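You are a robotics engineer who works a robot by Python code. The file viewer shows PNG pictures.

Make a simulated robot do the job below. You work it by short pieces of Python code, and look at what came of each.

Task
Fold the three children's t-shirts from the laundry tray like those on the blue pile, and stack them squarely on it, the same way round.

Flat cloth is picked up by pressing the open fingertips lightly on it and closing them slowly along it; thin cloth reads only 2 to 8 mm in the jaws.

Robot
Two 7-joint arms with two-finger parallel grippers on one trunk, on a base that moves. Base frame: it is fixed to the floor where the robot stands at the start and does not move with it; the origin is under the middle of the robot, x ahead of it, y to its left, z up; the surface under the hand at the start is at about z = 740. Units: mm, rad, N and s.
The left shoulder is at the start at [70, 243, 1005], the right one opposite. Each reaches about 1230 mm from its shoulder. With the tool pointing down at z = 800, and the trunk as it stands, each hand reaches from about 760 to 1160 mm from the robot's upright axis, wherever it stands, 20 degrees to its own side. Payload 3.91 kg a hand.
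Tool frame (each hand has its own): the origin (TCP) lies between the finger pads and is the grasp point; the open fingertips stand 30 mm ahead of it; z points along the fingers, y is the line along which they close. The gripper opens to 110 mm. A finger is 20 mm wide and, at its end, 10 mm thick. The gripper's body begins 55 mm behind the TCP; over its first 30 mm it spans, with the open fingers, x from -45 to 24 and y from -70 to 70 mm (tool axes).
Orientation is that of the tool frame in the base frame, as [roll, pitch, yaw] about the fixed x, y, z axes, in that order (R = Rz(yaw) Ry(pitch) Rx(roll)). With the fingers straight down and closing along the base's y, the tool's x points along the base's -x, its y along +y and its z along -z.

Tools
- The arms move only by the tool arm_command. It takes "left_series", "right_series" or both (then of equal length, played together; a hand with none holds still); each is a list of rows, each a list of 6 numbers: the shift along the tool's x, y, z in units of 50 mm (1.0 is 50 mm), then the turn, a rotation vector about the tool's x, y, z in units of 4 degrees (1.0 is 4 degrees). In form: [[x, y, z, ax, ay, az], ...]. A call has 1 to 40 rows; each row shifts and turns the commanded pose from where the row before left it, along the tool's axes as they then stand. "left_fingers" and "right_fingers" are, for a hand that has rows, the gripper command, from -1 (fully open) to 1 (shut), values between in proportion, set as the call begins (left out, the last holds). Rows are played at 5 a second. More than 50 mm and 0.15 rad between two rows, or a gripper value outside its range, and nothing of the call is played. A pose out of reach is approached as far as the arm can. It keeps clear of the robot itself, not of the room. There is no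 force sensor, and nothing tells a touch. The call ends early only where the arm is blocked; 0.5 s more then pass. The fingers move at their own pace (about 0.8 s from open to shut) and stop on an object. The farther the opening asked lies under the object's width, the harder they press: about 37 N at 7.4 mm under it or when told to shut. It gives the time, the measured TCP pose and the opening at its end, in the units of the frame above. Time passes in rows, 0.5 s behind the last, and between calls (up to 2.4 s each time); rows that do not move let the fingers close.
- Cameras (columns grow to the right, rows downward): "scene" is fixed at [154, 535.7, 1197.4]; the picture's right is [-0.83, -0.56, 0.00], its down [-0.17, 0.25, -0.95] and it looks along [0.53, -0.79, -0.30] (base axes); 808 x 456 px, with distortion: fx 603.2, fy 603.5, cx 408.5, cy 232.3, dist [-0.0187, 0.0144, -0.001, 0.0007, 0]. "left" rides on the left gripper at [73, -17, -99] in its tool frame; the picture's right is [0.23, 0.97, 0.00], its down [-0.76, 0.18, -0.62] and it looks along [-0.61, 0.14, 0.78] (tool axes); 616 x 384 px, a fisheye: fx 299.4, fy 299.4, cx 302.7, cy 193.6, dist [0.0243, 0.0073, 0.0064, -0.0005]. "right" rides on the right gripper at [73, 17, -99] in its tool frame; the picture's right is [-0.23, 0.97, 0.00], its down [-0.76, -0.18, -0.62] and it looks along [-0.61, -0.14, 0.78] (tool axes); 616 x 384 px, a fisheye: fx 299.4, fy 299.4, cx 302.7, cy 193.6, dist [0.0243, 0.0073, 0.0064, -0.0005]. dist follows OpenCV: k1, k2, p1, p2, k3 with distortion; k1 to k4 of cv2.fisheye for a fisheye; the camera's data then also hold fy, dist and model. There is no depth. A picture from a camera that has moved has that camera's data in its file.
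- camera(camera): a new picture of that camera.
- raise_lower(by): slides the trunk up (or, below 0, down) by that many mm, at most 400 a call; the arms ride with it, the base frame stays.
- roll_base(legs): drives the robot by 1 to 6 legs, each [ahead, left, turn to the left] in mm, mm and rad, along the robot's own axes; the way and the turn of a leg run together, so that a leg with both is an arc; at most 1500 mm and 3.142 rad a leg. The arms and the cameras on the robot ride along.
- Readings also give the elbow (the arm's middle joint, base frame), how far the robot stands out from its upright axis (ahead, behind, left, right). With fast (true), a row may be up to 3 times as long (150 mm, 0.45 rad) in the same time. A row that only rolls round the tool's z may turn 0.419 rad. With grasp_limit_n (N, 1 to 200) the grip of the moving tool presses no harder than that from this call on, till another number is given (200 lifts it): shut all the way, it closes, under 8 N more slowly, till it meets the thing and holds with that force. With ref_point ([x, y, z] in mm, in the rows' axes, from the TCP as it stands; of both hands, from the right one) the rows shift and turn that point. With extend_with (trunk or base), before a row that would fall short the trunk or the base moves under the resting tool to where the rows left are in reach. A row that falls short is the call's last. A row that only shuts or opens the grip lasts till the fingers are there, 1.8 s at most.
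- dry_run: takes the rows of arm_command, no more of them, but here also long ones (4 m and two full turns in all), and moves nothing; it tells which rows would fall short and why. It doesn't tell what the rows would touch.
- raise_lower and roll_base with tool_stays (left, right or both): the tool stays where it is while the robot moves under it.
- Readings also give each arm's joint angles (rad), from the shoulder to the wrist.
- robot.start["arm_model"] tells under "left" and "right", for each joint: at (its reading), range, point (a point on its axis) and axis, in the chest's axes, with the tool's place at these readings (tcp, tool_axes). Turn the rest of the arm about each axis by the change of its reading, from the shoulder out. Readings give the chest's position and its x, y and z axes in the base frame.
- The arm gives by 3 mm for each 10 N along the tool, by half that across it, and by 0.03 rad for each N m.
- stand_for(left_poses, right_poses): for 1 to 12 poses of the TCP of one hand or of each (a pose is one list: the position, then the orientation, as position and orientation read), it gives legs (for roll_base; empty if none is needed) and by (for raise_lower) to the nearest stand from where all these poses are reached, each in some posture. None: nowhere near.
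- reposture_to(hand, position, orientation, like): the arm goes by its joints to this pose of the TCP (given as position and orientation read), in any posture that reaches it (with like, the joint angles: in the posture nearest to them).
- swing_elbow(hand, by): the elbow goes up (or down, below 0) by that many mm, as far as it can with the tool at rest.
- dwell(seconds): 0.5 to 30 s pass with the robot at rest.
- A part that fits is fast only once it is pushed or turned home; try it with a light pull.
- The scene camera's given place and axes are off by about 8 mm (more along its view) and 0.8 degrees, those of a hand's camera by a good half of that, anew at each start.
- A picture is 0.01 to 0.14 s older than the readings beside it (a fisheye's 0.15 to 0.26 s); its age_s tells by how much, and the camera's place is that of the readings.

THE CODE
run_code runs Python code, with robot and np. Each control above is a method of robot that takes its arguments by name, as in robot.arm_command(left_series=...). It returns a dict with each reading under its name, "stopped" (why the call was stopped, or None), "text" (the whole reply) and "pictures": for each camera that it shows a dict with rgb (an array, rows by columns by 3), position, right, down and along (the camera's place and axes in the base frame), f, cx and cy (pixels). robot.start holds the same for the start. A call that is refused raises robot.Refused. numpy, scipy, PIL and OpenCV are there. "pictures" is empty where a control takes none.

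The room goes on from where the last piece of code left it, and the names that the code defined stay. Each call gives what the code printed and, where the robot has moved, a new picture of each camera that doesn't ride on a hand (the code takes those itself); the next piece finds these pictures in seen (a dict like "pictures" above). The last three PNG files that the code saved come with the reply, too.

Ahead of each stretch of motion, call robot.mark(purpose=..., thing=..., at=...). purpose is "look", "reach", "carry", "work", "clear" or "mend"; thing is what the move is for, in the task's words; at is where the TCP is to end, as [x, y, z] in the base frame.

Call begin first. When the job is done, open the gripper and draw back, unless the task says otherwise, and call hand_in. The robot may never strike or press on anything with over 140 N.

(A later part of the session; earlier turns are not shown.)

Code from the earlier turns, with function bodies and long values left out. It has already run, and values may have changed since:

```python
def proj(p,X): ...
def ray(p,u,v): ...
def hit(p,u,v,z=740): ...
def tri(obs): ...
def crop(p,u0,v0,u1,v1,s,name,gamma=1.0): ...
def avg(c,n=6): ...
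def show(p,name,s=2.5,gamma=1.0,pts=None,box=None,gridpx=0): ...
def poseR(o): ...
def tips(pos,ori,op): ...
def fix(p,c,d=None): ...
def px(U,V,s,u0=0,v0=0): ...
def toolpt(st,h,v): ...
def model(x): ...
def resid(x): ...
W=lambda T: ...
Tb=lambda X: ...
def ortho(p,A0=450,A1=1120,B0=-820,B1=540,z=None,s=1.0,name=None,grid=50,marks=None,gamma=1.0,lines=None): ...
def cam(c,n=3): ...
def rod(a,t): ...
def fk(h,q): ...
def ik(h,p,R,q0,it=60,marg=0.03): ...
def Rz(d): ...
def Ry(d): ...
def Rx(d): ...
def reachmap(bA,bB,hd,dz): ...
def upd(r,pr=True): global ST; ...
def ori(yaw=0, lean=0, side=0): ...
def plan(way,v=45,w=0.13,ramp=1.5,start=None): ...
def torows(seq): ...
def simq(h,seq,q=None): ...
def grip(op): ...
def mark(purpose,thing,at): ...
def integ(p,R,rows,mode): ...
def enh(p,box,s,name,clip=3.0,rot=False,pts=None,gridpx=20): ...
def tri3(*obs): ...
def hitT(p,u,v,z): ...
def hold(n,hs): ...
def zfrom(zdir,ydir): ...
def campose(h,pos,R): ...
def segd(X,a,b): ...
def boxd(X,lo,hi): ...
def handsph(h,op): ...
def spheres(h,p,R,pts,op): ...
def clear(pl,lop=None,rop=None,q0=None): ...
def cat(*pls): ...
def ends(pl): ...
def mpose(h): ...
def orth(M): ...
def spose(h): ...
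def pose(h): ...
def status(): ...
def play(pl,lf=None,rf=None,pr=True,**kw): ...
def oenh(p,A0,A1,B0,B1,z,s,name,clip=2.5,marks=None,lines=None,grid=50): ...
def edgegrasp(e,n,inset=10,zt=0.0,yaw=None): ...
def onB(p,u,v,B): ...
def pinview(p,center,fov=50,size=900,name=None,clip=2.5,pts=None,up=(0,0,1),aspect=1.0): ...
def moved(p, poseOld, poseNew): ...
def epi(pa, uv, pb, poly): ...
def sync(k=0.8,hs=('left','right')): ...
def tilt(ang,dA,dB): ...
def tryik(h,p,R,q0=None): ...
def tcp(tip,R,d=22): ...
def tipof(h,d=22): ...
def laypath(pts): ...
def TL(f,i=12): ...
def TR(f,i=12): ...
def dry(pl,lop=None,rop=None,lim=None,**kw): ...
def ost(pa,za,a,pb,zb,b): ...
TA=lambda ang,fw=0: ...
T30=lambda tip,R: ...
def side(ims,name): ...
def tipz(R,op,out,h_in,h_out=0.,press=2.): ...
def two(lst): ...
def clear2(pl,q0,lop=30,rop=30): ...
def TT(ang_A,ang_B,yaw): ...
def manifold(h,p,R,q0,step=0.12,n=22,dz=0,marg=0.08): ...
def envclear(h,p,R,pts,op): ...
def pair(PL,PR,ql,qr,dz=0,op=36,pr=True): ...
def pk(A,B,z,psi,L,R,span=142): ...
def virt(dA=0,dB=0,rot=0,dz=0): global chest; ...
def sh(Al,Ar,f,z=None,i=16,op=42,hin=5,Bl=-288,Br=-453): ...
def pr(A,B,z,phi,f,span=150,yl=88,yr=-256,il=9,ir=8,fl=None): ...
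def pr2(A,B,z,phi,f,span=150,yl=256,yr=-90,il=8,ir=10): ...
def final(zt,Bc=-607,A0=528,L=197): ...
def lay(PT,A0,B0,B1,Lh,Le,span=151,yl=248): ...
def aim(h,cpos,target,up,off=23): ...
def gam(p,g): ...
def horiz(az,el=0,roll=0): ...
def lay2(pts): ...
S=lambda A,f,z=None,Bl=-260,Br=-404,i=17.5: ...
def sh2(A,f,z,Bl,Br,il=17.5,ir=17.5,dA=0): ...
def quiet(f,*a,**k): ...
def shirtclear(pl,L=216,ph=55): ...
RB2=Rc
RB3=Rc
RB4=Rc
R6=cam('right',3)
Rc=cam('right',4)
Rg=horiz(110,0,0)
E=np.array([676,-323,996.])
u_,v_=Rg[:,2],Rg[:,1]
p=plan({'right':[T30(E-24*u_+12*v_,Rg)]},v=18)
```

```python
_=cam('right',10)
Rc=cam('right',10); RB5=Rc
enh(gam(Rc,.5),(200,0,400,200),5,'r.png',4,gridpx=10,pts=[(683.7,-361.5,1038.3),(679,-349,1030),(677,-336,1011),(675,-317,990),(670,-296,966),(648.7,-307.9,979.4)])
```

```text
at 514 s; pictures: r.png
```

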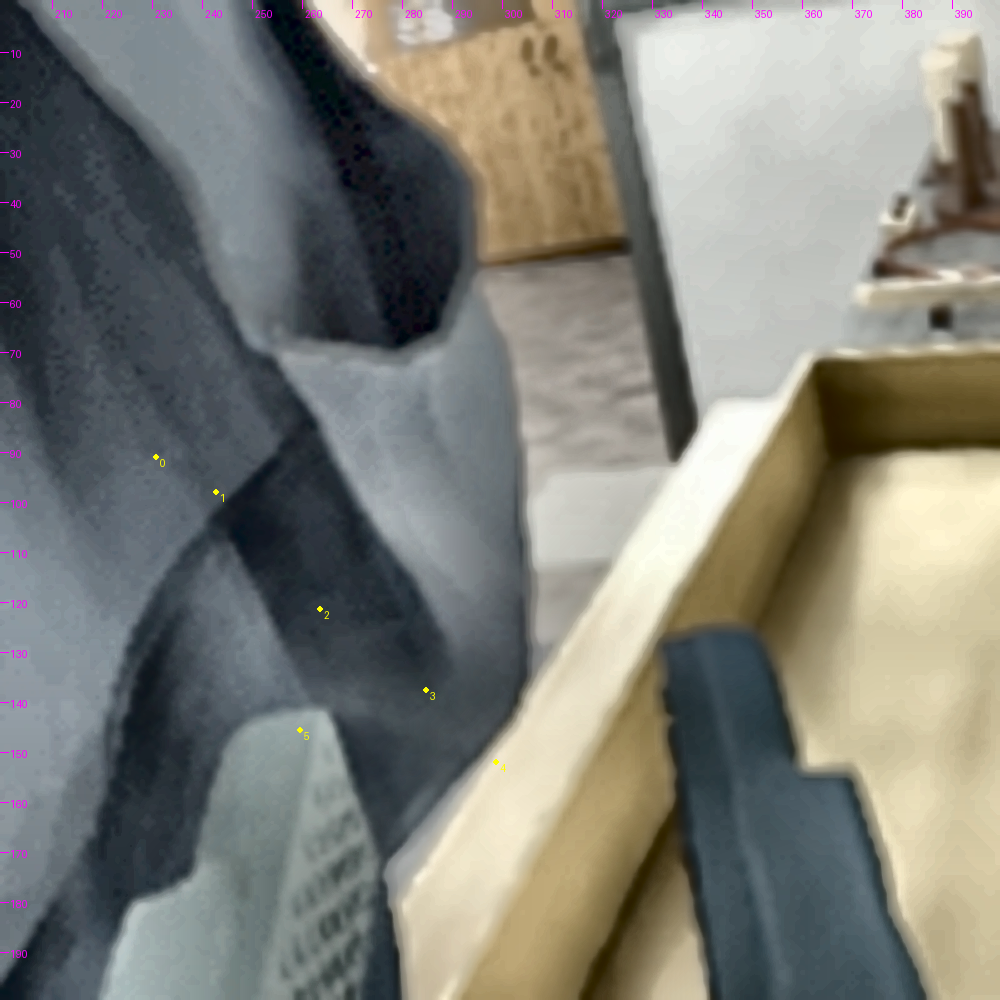

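```python
T1,e1=tri3((RB2,326,6),(RB3,282,28),(RB4,238,47)); H1,e2=tri3((RB2,281,41),(RB3,289,47),(RB4,242,92)); print(T1,e1,H1,e2)
print(tri3((RB3,282,28),(RB4,238,47)),tri3((RB3,289,47),(RB4,242,92)))
from scipy.optimize import least_squares
ax=np.array([612,-335,0.])
def mv(X,x): return (np.array(X,float)-ax)@Rz(x[0]).T+ax+[x[1],x[2],0]
def f(x): return np.r_[(proj(RB5,W(mv([T1,H1],x)))-np.array([(250,69),(244,104)])).ravel(),x[1:]*.15]
r=least_squares(f,[0,0,0.]); print(r.x.round(1),r.fun.round(1))
seam=mv([T1,(679,-349,1031),(677,-336,1012),(675,-317,991),(670,-296,967),(648.7,-307.9,979.4)],r.x); print(seam.round(0))
enh(gam(RB5,.5),(200,0,400,200),5,'r.png',4,gridpx=10,pts=seam)
p_,R_=pose('right'); print('in tool (from tips)',((seam-p_)@R_-[0,0,30]).round(0))
```

```text
[ 682.9 -364.4 1040.4] [3.3 2.1 2.2] [ 644.7 -306.7 1006.5] [3.7 2.1 1.6]
(array([ 695.6, -384.4, 1045.6]), array([1., 1.])) (array([ 645.7, -307.8, 1008.8]), array([0.3, 0.3]))
[ 9.4 -2.4  8.2] [ 0.8  2.1 -0.9 -1.9 -0.4  1.2]
[[ 684. -344. 1040.]
 [ 678. -330. 1031.]
 [ 674. -317. 1012.]
 [ 669. -299.  991.]
 [ 660. -279.  967.]
 [ 641. -294.  979.]]
in tool (from tips) [[ 44. -11.   1.]
 [ 35. -12.  17.]
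 [ 16. -12.  30.]
 [ -5. -10.  49.]
 [-29. -12.  71.]
 [-17. -35.  63.]]
at 514 s; pictures: r.png
```

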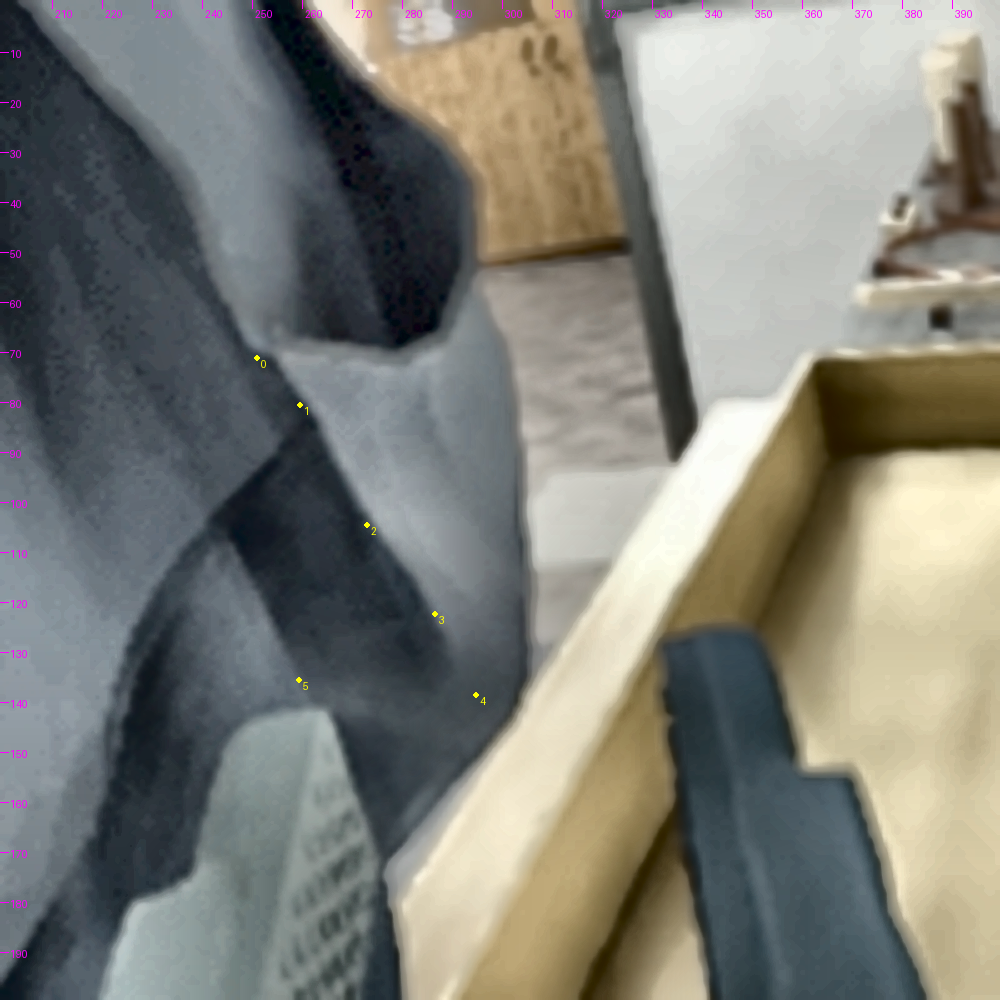

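```python
p_,R_=pose('right'); tp=p_+30*R_[:,2]
p=plan({'right':[T30(tp+R_@[4,-4,30],R_),T30(tp+R_@[4,-4,64],R_)]},v=14); assert dry(p,4,32)
play(p)
R6=cam('right',4)
enh(gam(R6,.5),(200,0,400,220),4.5,'r.png',4,gridpx=10,pts=seam)
```

```text
7 rows; ikerr {'left': 0.001, 'right': 0.0} {}
  q {'right': [1.57, 1.17, -2.1, 2.02, 0.08, 1.0, -2.13]}
   every row is in reach
t 515.5 stopped None
  left [ 601.  -317.3 1369.2] dev [0.5 1.4 1.8] [ 0.1 -0.  -0. ] open 2.2 elbow [ 659.  241. 1353.] q [ 1.73  0.22 -1.12  2.16 -1.76  1.44  2.38]
  right [ 681.2 -310.8 1001.4] dev [1.1 0.  1.4] [ 0.  -0.  -0.1] open 32.1 elbow [ 464. -842. 1236.] q [ 1.57  1.19 -2.08  2.04  0.07  0.99 -2.13]
at 516 s; pictures: scene, r.png
```

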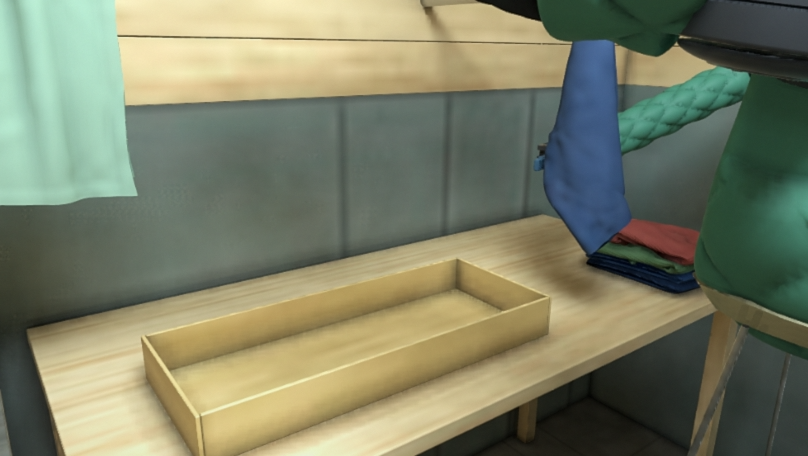

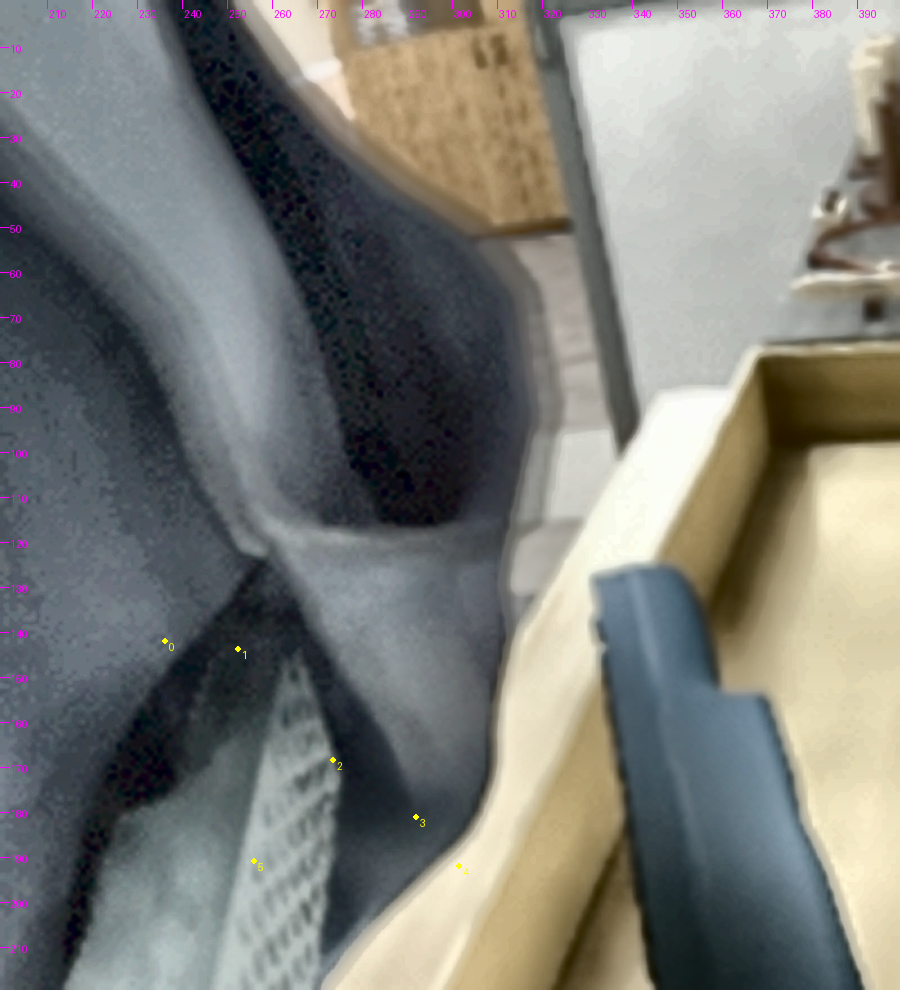

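```python
_=cam('right',6); R7=cam('right',8)
enh(gam(R7,.5),(200,40,400,240),4.5,'r.png',4,gridpx=10)
p_,R_=mpose('right')
for uv in((256,121),):
    X=hitT(R7,*uv,1040.5); print(X.round(0),((X-p_)@R_-[0,0,30]).round(0))
Sc=cam('scene',8); enh(gam(Sc,.6),(515,120,595,220),9,'s.png',3.0,gridpx=10)
```

```text
[ 684. -333. 1040.] [ 39.  -4. -52.]
at 516 s; pictures: r.png, s.png
```

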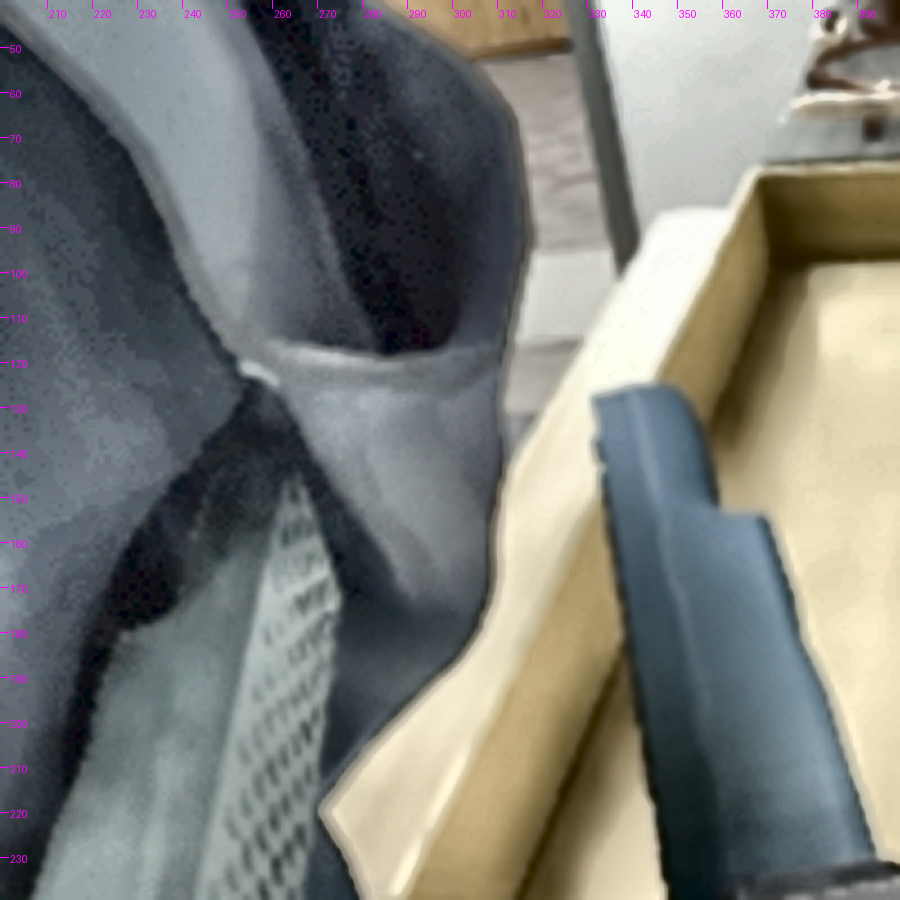

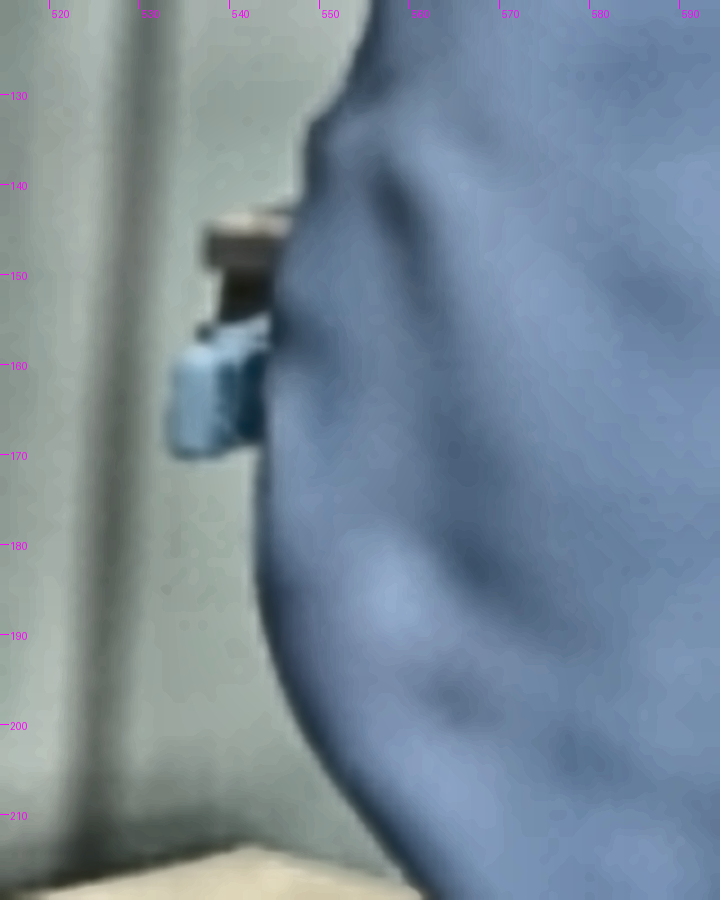

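```python
p_,R_=pose('right'); a=(p_+R_@[6,1,1],R_)
play({'right':[(p_,R_),a]},rf=32)
play(hold(2,['right']),rf=0)
Rc=cam('right',4); enh(gam(Rc,.5),(200,40,400,240),4.5,'r.png',3,gridpx=10)
```

```text
t 516.7 stopped None
  left [ 600.9 -317.3 1369.3] dev [0.4 1.4 1.9] [ 0.1 -0.  -0. ] open 2.2 elbow [ 659.  241. 1353.] q [ 1.73  0.22 -1.12  2.16 -1.76  1.44  2.38]
  right [ 679.8 -307.4 1006.1] dev [-0.9  2.2  0.1] [ 0.  -0.  -0.1] open 32.1 elbow [ 463. -842. 1237.] q [ 1.57  1.19 -2.08  2.04  0.07  0.99 -2.12]
t 517.6 stopped None
  left [ 601.  -317.3 1369.2] dev [0.5 1.4 1.8] [ 0.1 -0.  -0. ] open 2.2 elbow [ 659.  241. 1353.] q [ 1.73  0.22 -1.12  2.16 -1.76  1.44  2.38]
  right [ 679.9 -307.6 1005.8] dev [-0.8  2.  -0.2] [0.3 0.  0. ] open 2.5 elbow [ 464. -838. 1236.] q [ 1.57  1.19 -2.07  2.04  0.07  0.99 -2.12]
at 519 s; pictures: scene, r.png
```

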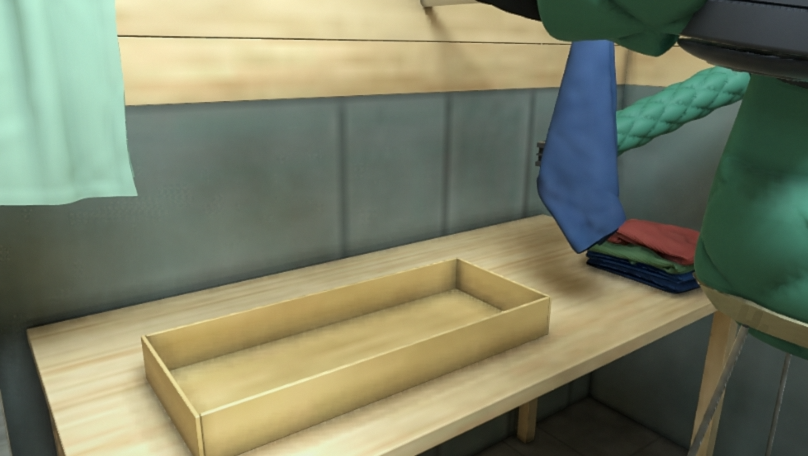

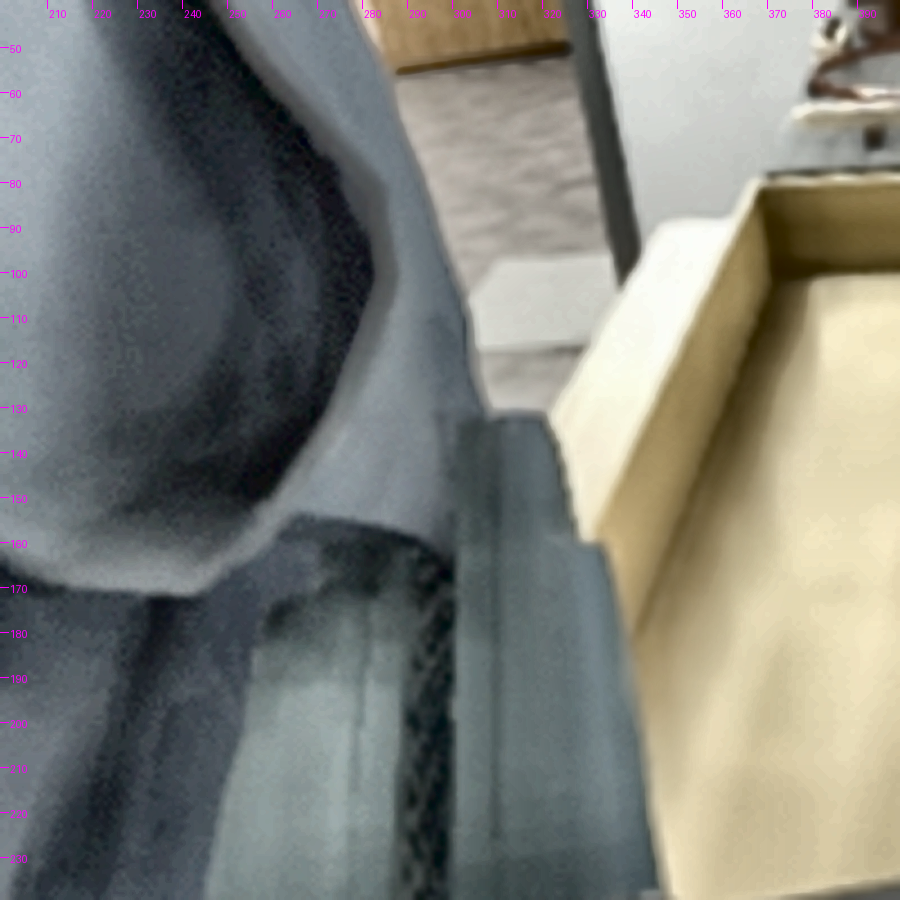

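```python
sync()
w={'right':[T30([655,-335,1018],horiz(106,-10,4)),T30([600,-420,1120],TT(-6,52,-92)),T30([548,-440,1215],TT(-18,36,-95))],
   'left':[T30([612,-285,1335],TT(24,-34,200)),T30([590,-180,1255],TT(16,-30,188)),T30([548,-122,1095],TT(-2,-24,176))]}
p=plan(w,v=[25,32,30],w=.12)
print([round(np.linalg.norm((a[0]+30*a[1][:,2])-(b[0]+30*b[1][:,2]))) for a,b in zip(p['left'],p['right'])])
ok=dry(p,4,3)
if ok:
    mark('work','blue t-shirt, spread it',w['right'][-1][0]); play(p)
```

```text
[349, 344, 334, 325, 312, 299, 289, 281, 277, 275, 278, 286, 297, 312, 330, 340]
15 rows; ikerr {'left': 0.001, 'right': 0.001} {'l:rail': (54, 1), 'l:towel': (64, 5), 'r:rwall': (119, 9)}
  q {'right': [2.2, 1.58, -1.89, 2.33, -0.72, 1.5, -0.56], 'left': [1.36, 0.67, -1.25, 2.43, -1.53, 1.4, 1.57]}
   every row is in reach
t 523.8 stopped None
  left [ 549.2 -109.7 1123.9] dev [0.2 0.1 1.5] [ 0.1 -0.3  0.2] open 2.2 elbow [ 554.  454. 1175.] q [ 1.37  0.66 -1.24  2.44 -1.53  1.41  1.59]
  right [ 557.6 -459.5 1237.6] dev [ 0.9 -2.1 -0.3] [-0.1 -0.3  0.1] open 2.5 elbow [ 262. -908. 1262.] q [ 2.07  1.59 -1.74  2.34 -0.72  1.51 -0.56]
at 524 s; pictures: scene
```

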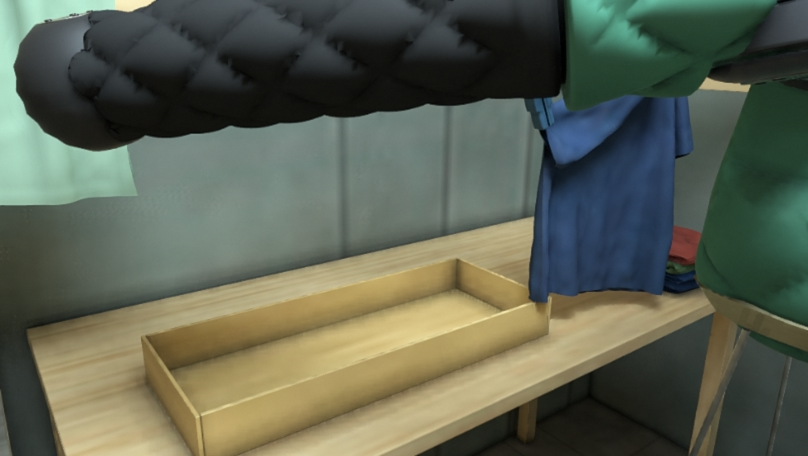

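```python
_=cam('scene',10)
Sc=cam('scene',8); Lc=cam('left',6); Rc=cam('right',6)
enh(gam(Sc,.65),(470,20,740,350),3.4,'s.png',3.0,gridpx=20)
enh(gam(Lc,.6),(0,0,616,300),2,'l.png',2.5,gridpx=40); enh(gam(Rc,.6),(0,0,616,300),2,'r.png',2.5,gridpx=40)
```

```text
at 525 s; pictures: s.png, l.png, r.png
```

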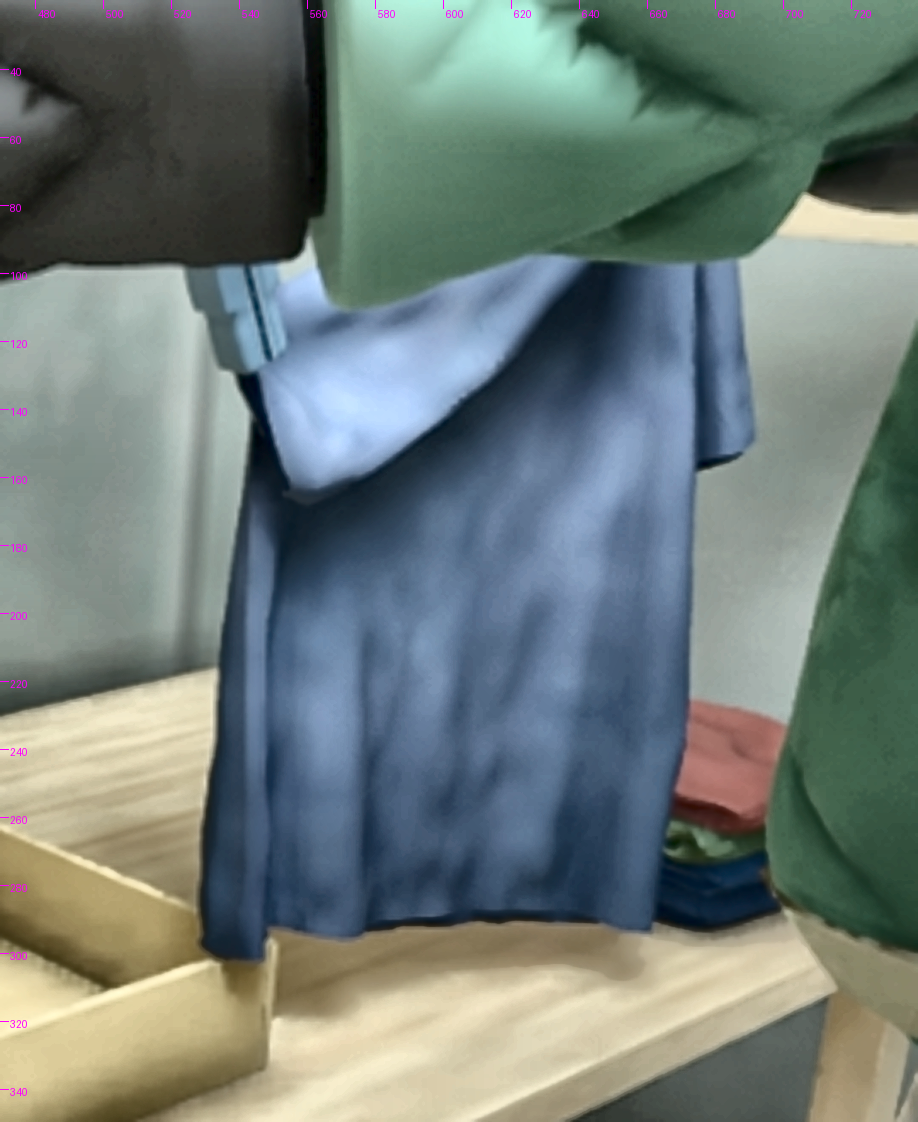

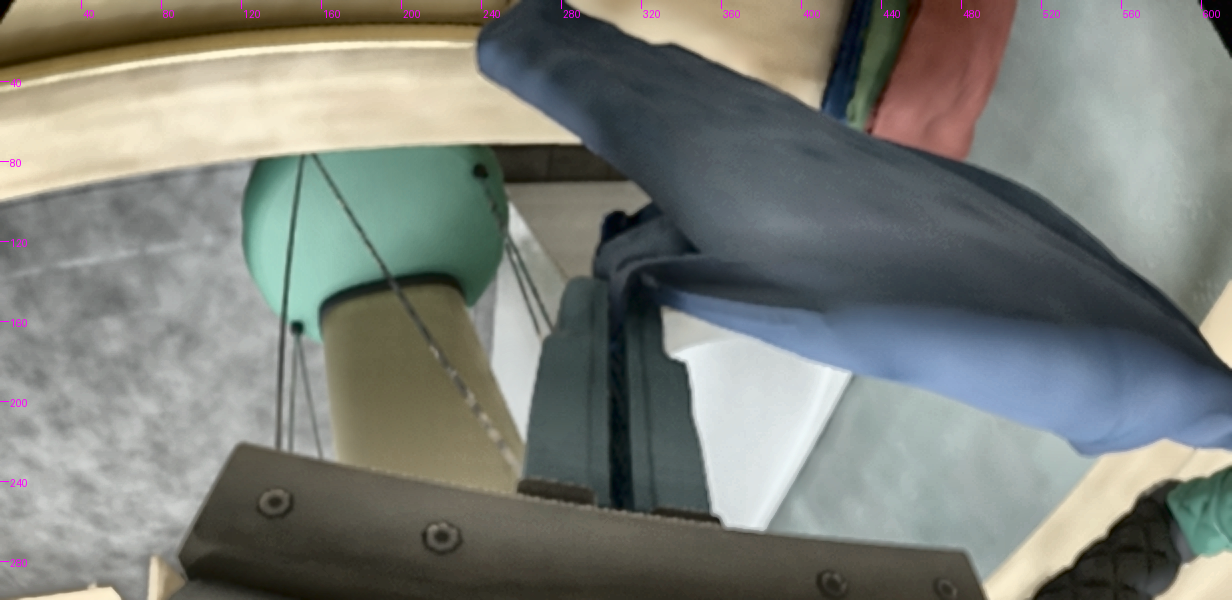

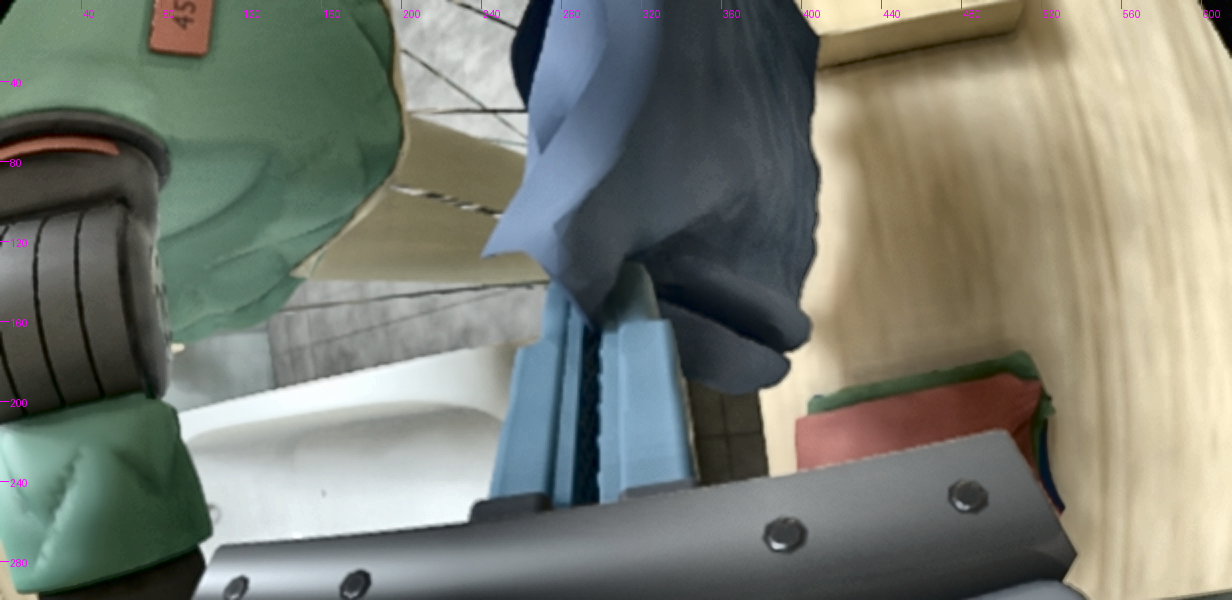

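```python
Rc=cam('right',14); print(Tb(Rc['position']).round(0),Tb(Lc['position']).round(0))
enh(gam(Rc,.45),(230,0,430,220),5,'r.png',4,gridpx=10)
enh(gam(Sc,.5),(630,80,710,310),5,'s.png',4,gridpx=10)
for uv in((403,165),(392,182),(370,194),(345,188),(408,20),(408,90)):
    print(uv,[hitT(Rc,*uv,z).round(0).tolist() for z in(770,900,1040)])
def onA(p,u,v,A):
    o=Tb(p['position']); X=hitT(p,u,v,o[2]-100); d=X-o; return o+d*(A-o[0])/d[0]
for uv in((547,301),(529,296),(575,295),(620,289),(661,293),(675,150),(692,150),(676,158),(554,165)):
    print(uv,[onA(Sc,*uv,A).round(0).tolist() for A in(520,548,590)])
```

```text
[ 616. -457. 1347.] [ 633.  -60. 1209.]
(403, 165) [[534.0, -461.0, 770.0], [553.0, -460.0, 900.0], [573.0, -460.0, 1040.0]]
(392, 182) [[508.0, -491.0, 770.0], [532.0, -483.0, 900.0], [559.0, -475.0, 1040.0]]
(370, 194) [[460.0, -508.0, 770.0], [496.0, -497.0, 900.0], [533.0, -485.0, 1040.0]]
(345, 188) [[410.0, -490.0, 770.0], [456.0, -483.0, 900.0], [507.0, -475.0, 1040.0]]
(408, 20) [[602.0, -180.0, 770.0], [606.0, -243.0, 900.0], [609.0, -310.0, 1040.0]]
(408, 90) [[569.0, -322.0, 770.0], [580.0, -352.0, 900.0], [591.0, -385.0, 1040.0]]
(547, 301) [[520.0, -124.0, 835.0], [548.0, -159.0, 817.0], [590.0, -212.0, 788.0]]
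(529, 296) [[520.0, -82.0, 854.0], [548.0, -115.0, 836.0], [590.0, -164.0, 809.0]]
(575, 295) [[520.0, -191.0, 829.0], [548.0, -230.0, 810.0], [590.0, -288.0, 781.0]]
(620, 289) [[520.0, -315.0, 810.0], [548.0, -360.0, 789.0], [590.0, -428.0, 759.0]]
(661, 293) [[520.0, -452.0, 769.0], [548.0, -504.0, 747.0], [590.0, -582.0, 713.0]]
(675, 150) [[520.0, -428.0, 1039.0], [548.0, -479.0, 1030.0], [590.0, -555.0, 1018.0]]
(692, 150) [[520.0, -485.0, 1034.0], [548.0, -539.0, 1025.0], [590.0, -619.0, 1012.0]]
(676, 158) [[520.0, -435.0, 1024.0], [548.0, -486.0, 1015.0], [590.0, -563.0, 1002.0]]
(554, 165) [[520.0, -112.0, 1045.0], [548.0, -147.0, 1037.0], [590.0, -199.0, 1025.0]]
at 525 s; pictures: r.png, s.png
```

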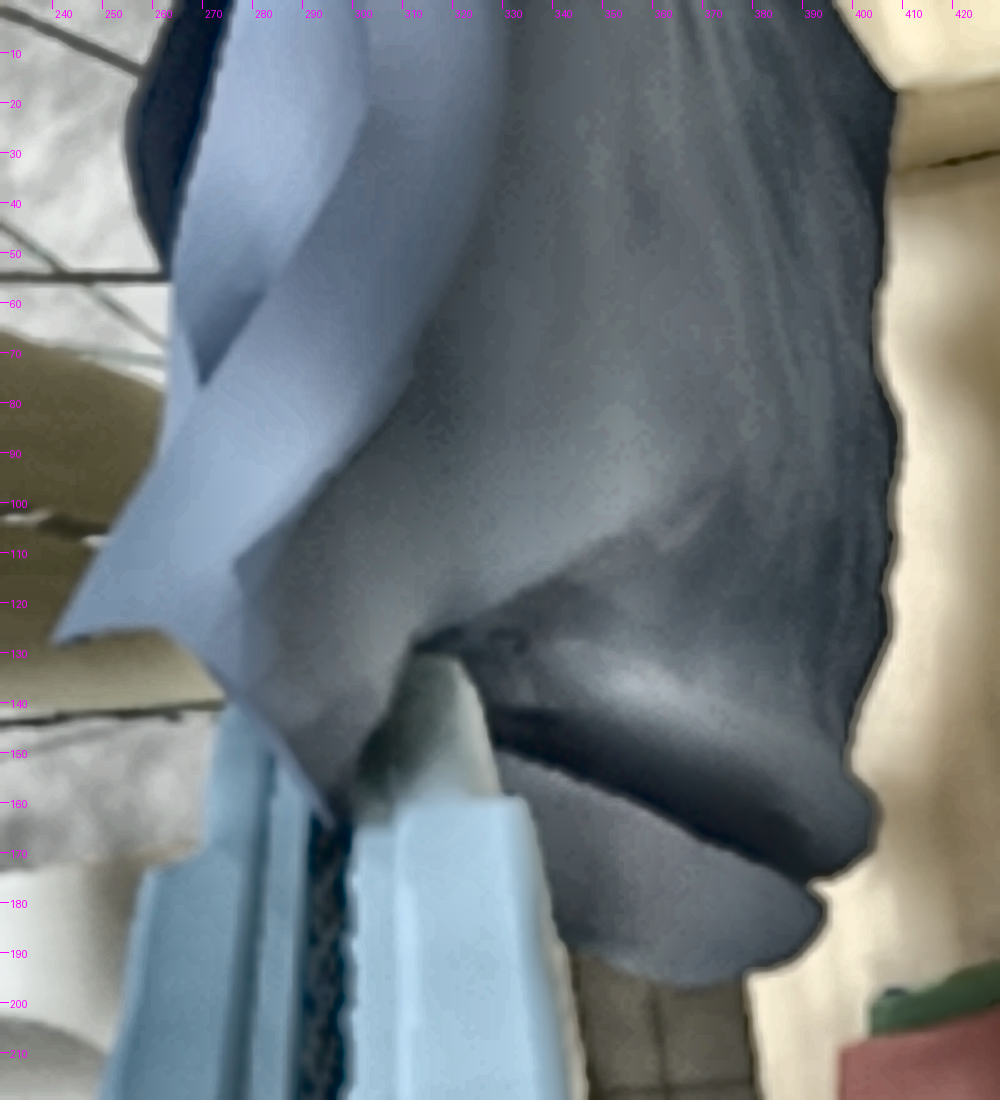

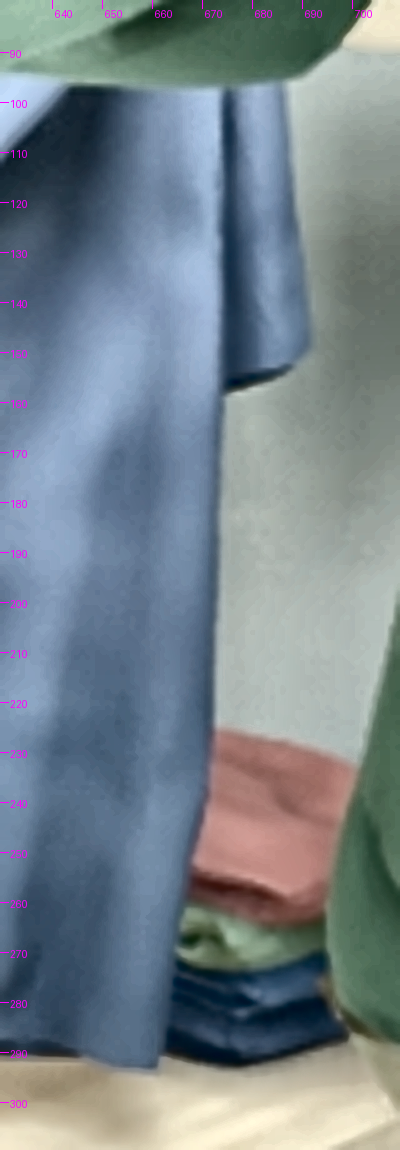

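```python
sync()
L=[([552,-116,1040],TT(-2,-24,176),[550,-423,1200],TT(-20,36,-95)),
   ([560,-116,1018],TT(-1,-23,176),[558,-422,1178],TT(-18,35,-95)),
   ([650,-118,945],TT(6,-20,174),[652,-422,1092],TT(-4,28,-95)),
   ([780,-120,856],TT(10,-16,172),[815,-422,958],TT(8,18,-95)),
   ([850,-122,822],TT(8,-14,172),[980,-422,865],TT(13,12,-95)),
   ([848,-124,790],TT(2,-14,172),[1002,-421,806],TT(15,10,-95)),
   ([838,-126,764],TT(-4,-14,172),[1000,-421,768],TT(14,10,-95))]
p=plan(lay2(L),v=[20,20,32,36,34,24,20]); ok=dry(p,4,3)
print([round(np.linalg.norm((a[0]+30*a[1][:,2])-(b[0]+30*b[1][:,2]))) for a,b in zip(p['left'],p['right'])])
if ok:
    mark('carry','blue t-shirt, lay it flat face down',T30(L[-1][2],L[-1][3])[0])
    play(p)
    Lc=cam('left',6); Rc=cam('right',6); Sc=cam('scene',8)
    enh(gam(Sc,.7),(380,190,700,350),3.6,'s.png',2.5)
    enh(gam(Lc,.6),(0,0,616,384),2,'l.png',2.0,gridpx=40); enh(gam(Rc,.6),(0,0,616,384),2,'r.png',2.0,gridpx=40)
```

```text
26 rows; ikerr {'left': 0.001, 'right': 0.001} {'l:towel': (77, 21), 'l:tray': (21, 26), 'l:tipZ': (23, 26), 'r:rail': (94, 10), 'r:back': (51, 25), 'r:tipZ': (26, 26)}
  q {'left': [1.14, 0.44, -1.51, 1.59, -1.77, 1.28, 0.89], 'right': [1.52, 0.86, -2.04, 1.5, -1.62, 0.77, -0.7]}
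   every row is in reach
[341, 341, 343, 345, 347, 345, 343, 341, 340, 337, 334, 332, 329, 326, 323, 320, 319, 319, 321, 323, 327, 331, 333, 335, 335, 336, 337]
t 530.6 stopped None
  left [ 838.8 -118.6  792.8] dev [-1.3  0.2 -0.2] [0.2 0.2 0.1] open 2.2 elbow [ 582.  351. 1053.] q [ 1.15  0.45 -1.52  1.63 -1.78  1.28  0.92]
  right [ 991.8 -424.1  797.3] dev [-1.   2.   0.6] [-0.4 -0.   0. ] open 2.5 elbow [ 598. -727. 1236.] q [ 1.57  0.87 -2.09  1.55 -1.64  0.75 -0.66]
at 531 s; pictures: scene, s.png, l.png, r.png
```

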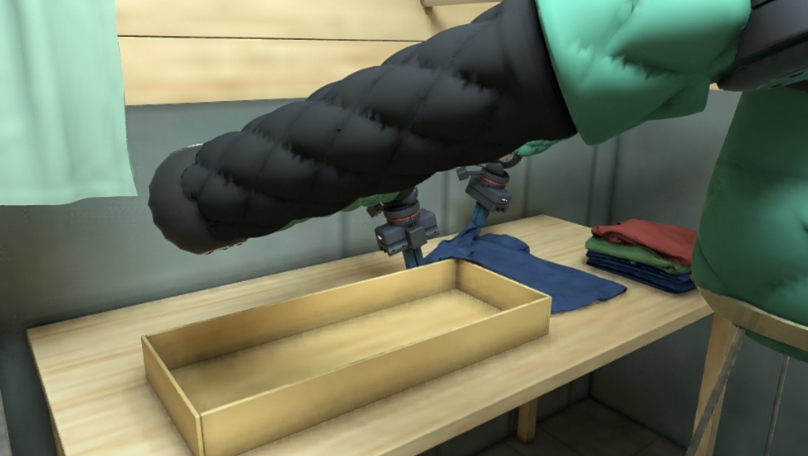

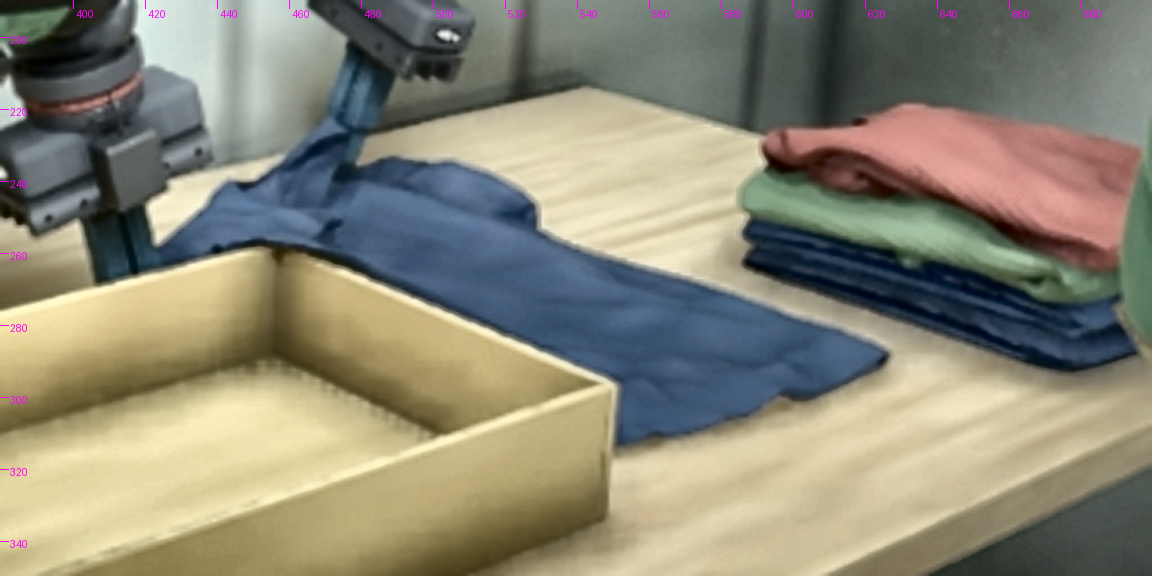

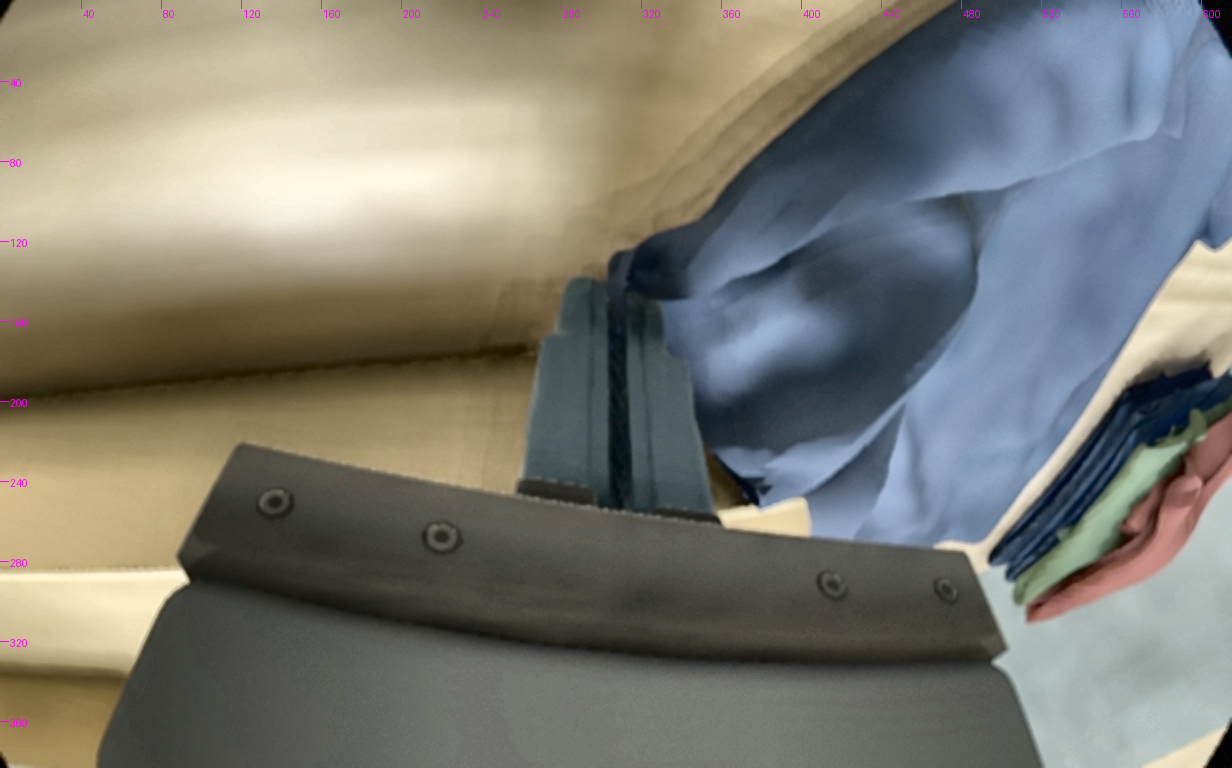

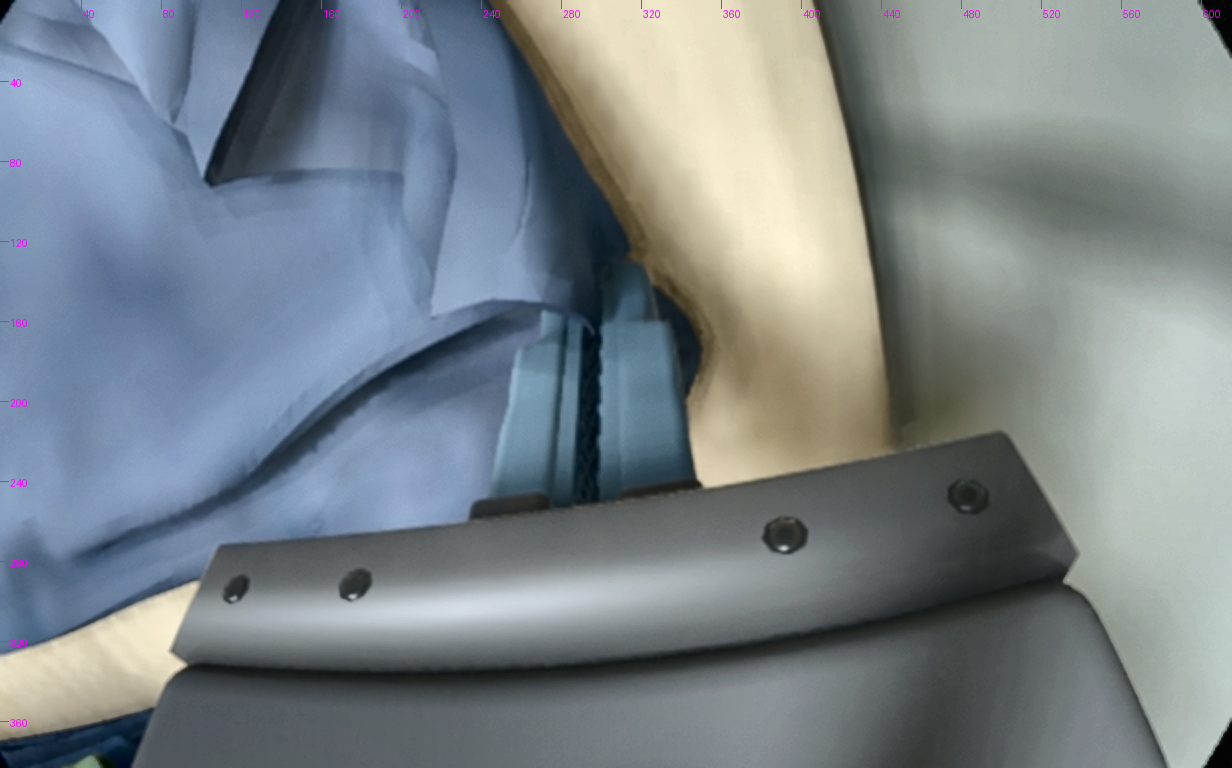

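```python
RB6,LB6=Rc,Lc
sync(hs=('left',))
p=cat(hold(2,['left']),plan({'left':[T30([846,-116,800],TT(-3,-12,172)),T30([868,-170,865],TT(0,-8,170)),T30([875,-235,885],TT(0,-8,168))]},v=[25,36,36])); assert dry(p,36,3)
mark('reach','blue t-shirt, left shoulder',T30([850,-260,750],ori(170))[0])
play(p,lf=36)
Lc=cam('left',12); Rc=cam('right',8); Sc=cam('scene',8)
enh(gam(Lc,.6),(100,0,616,300),2.4,'l.png',3.0,gridpx=20)
side([oenh(gam(Lc,.6),560,1060,-560,-60,12,1.6,None,clip=3.5),oenh(gam(Rc,.6),560,1060,-560,-60,12,1.6,None,clip=3.5)],'o.png')
enh(gam(Sc,.6),(380,190,600,300),5,'s.png',2.5)
```

```text
10 rows; ikerr {'left': 0.001, 'right': 0.001} {'l:towel': (60, 7), 'l:tray': (17, 1), 'l:tipZ': (19, 1)}
  q {'left': [1.31, 0.23, -1.5, 1.52, -1.77, 1.43, 0.97]}
   every row is in reach
t 533.4 stopped None
  left [ 877.1 -233.1  913.5] dev [ 2.1 -2.3 -1.2] [0.  0.5 0. ] open 36.2 elbow [ 651.  247. 1116.] q [ 1.31  0.24 -1.49  1.54 -1.78  1.44  0.98]
  right [ 991.6 -424.   796.9] dev [-1.1  2.2  0.2] [-0.4 -0.   0. ] open 2.5 elbow [ 598. -727. 1236.] q [ 1.57  0.87 -2.09  1.55 -1.64  0.75 -0.66]
at 533 s; pictures: scene, l.png, o.png, s.png
```

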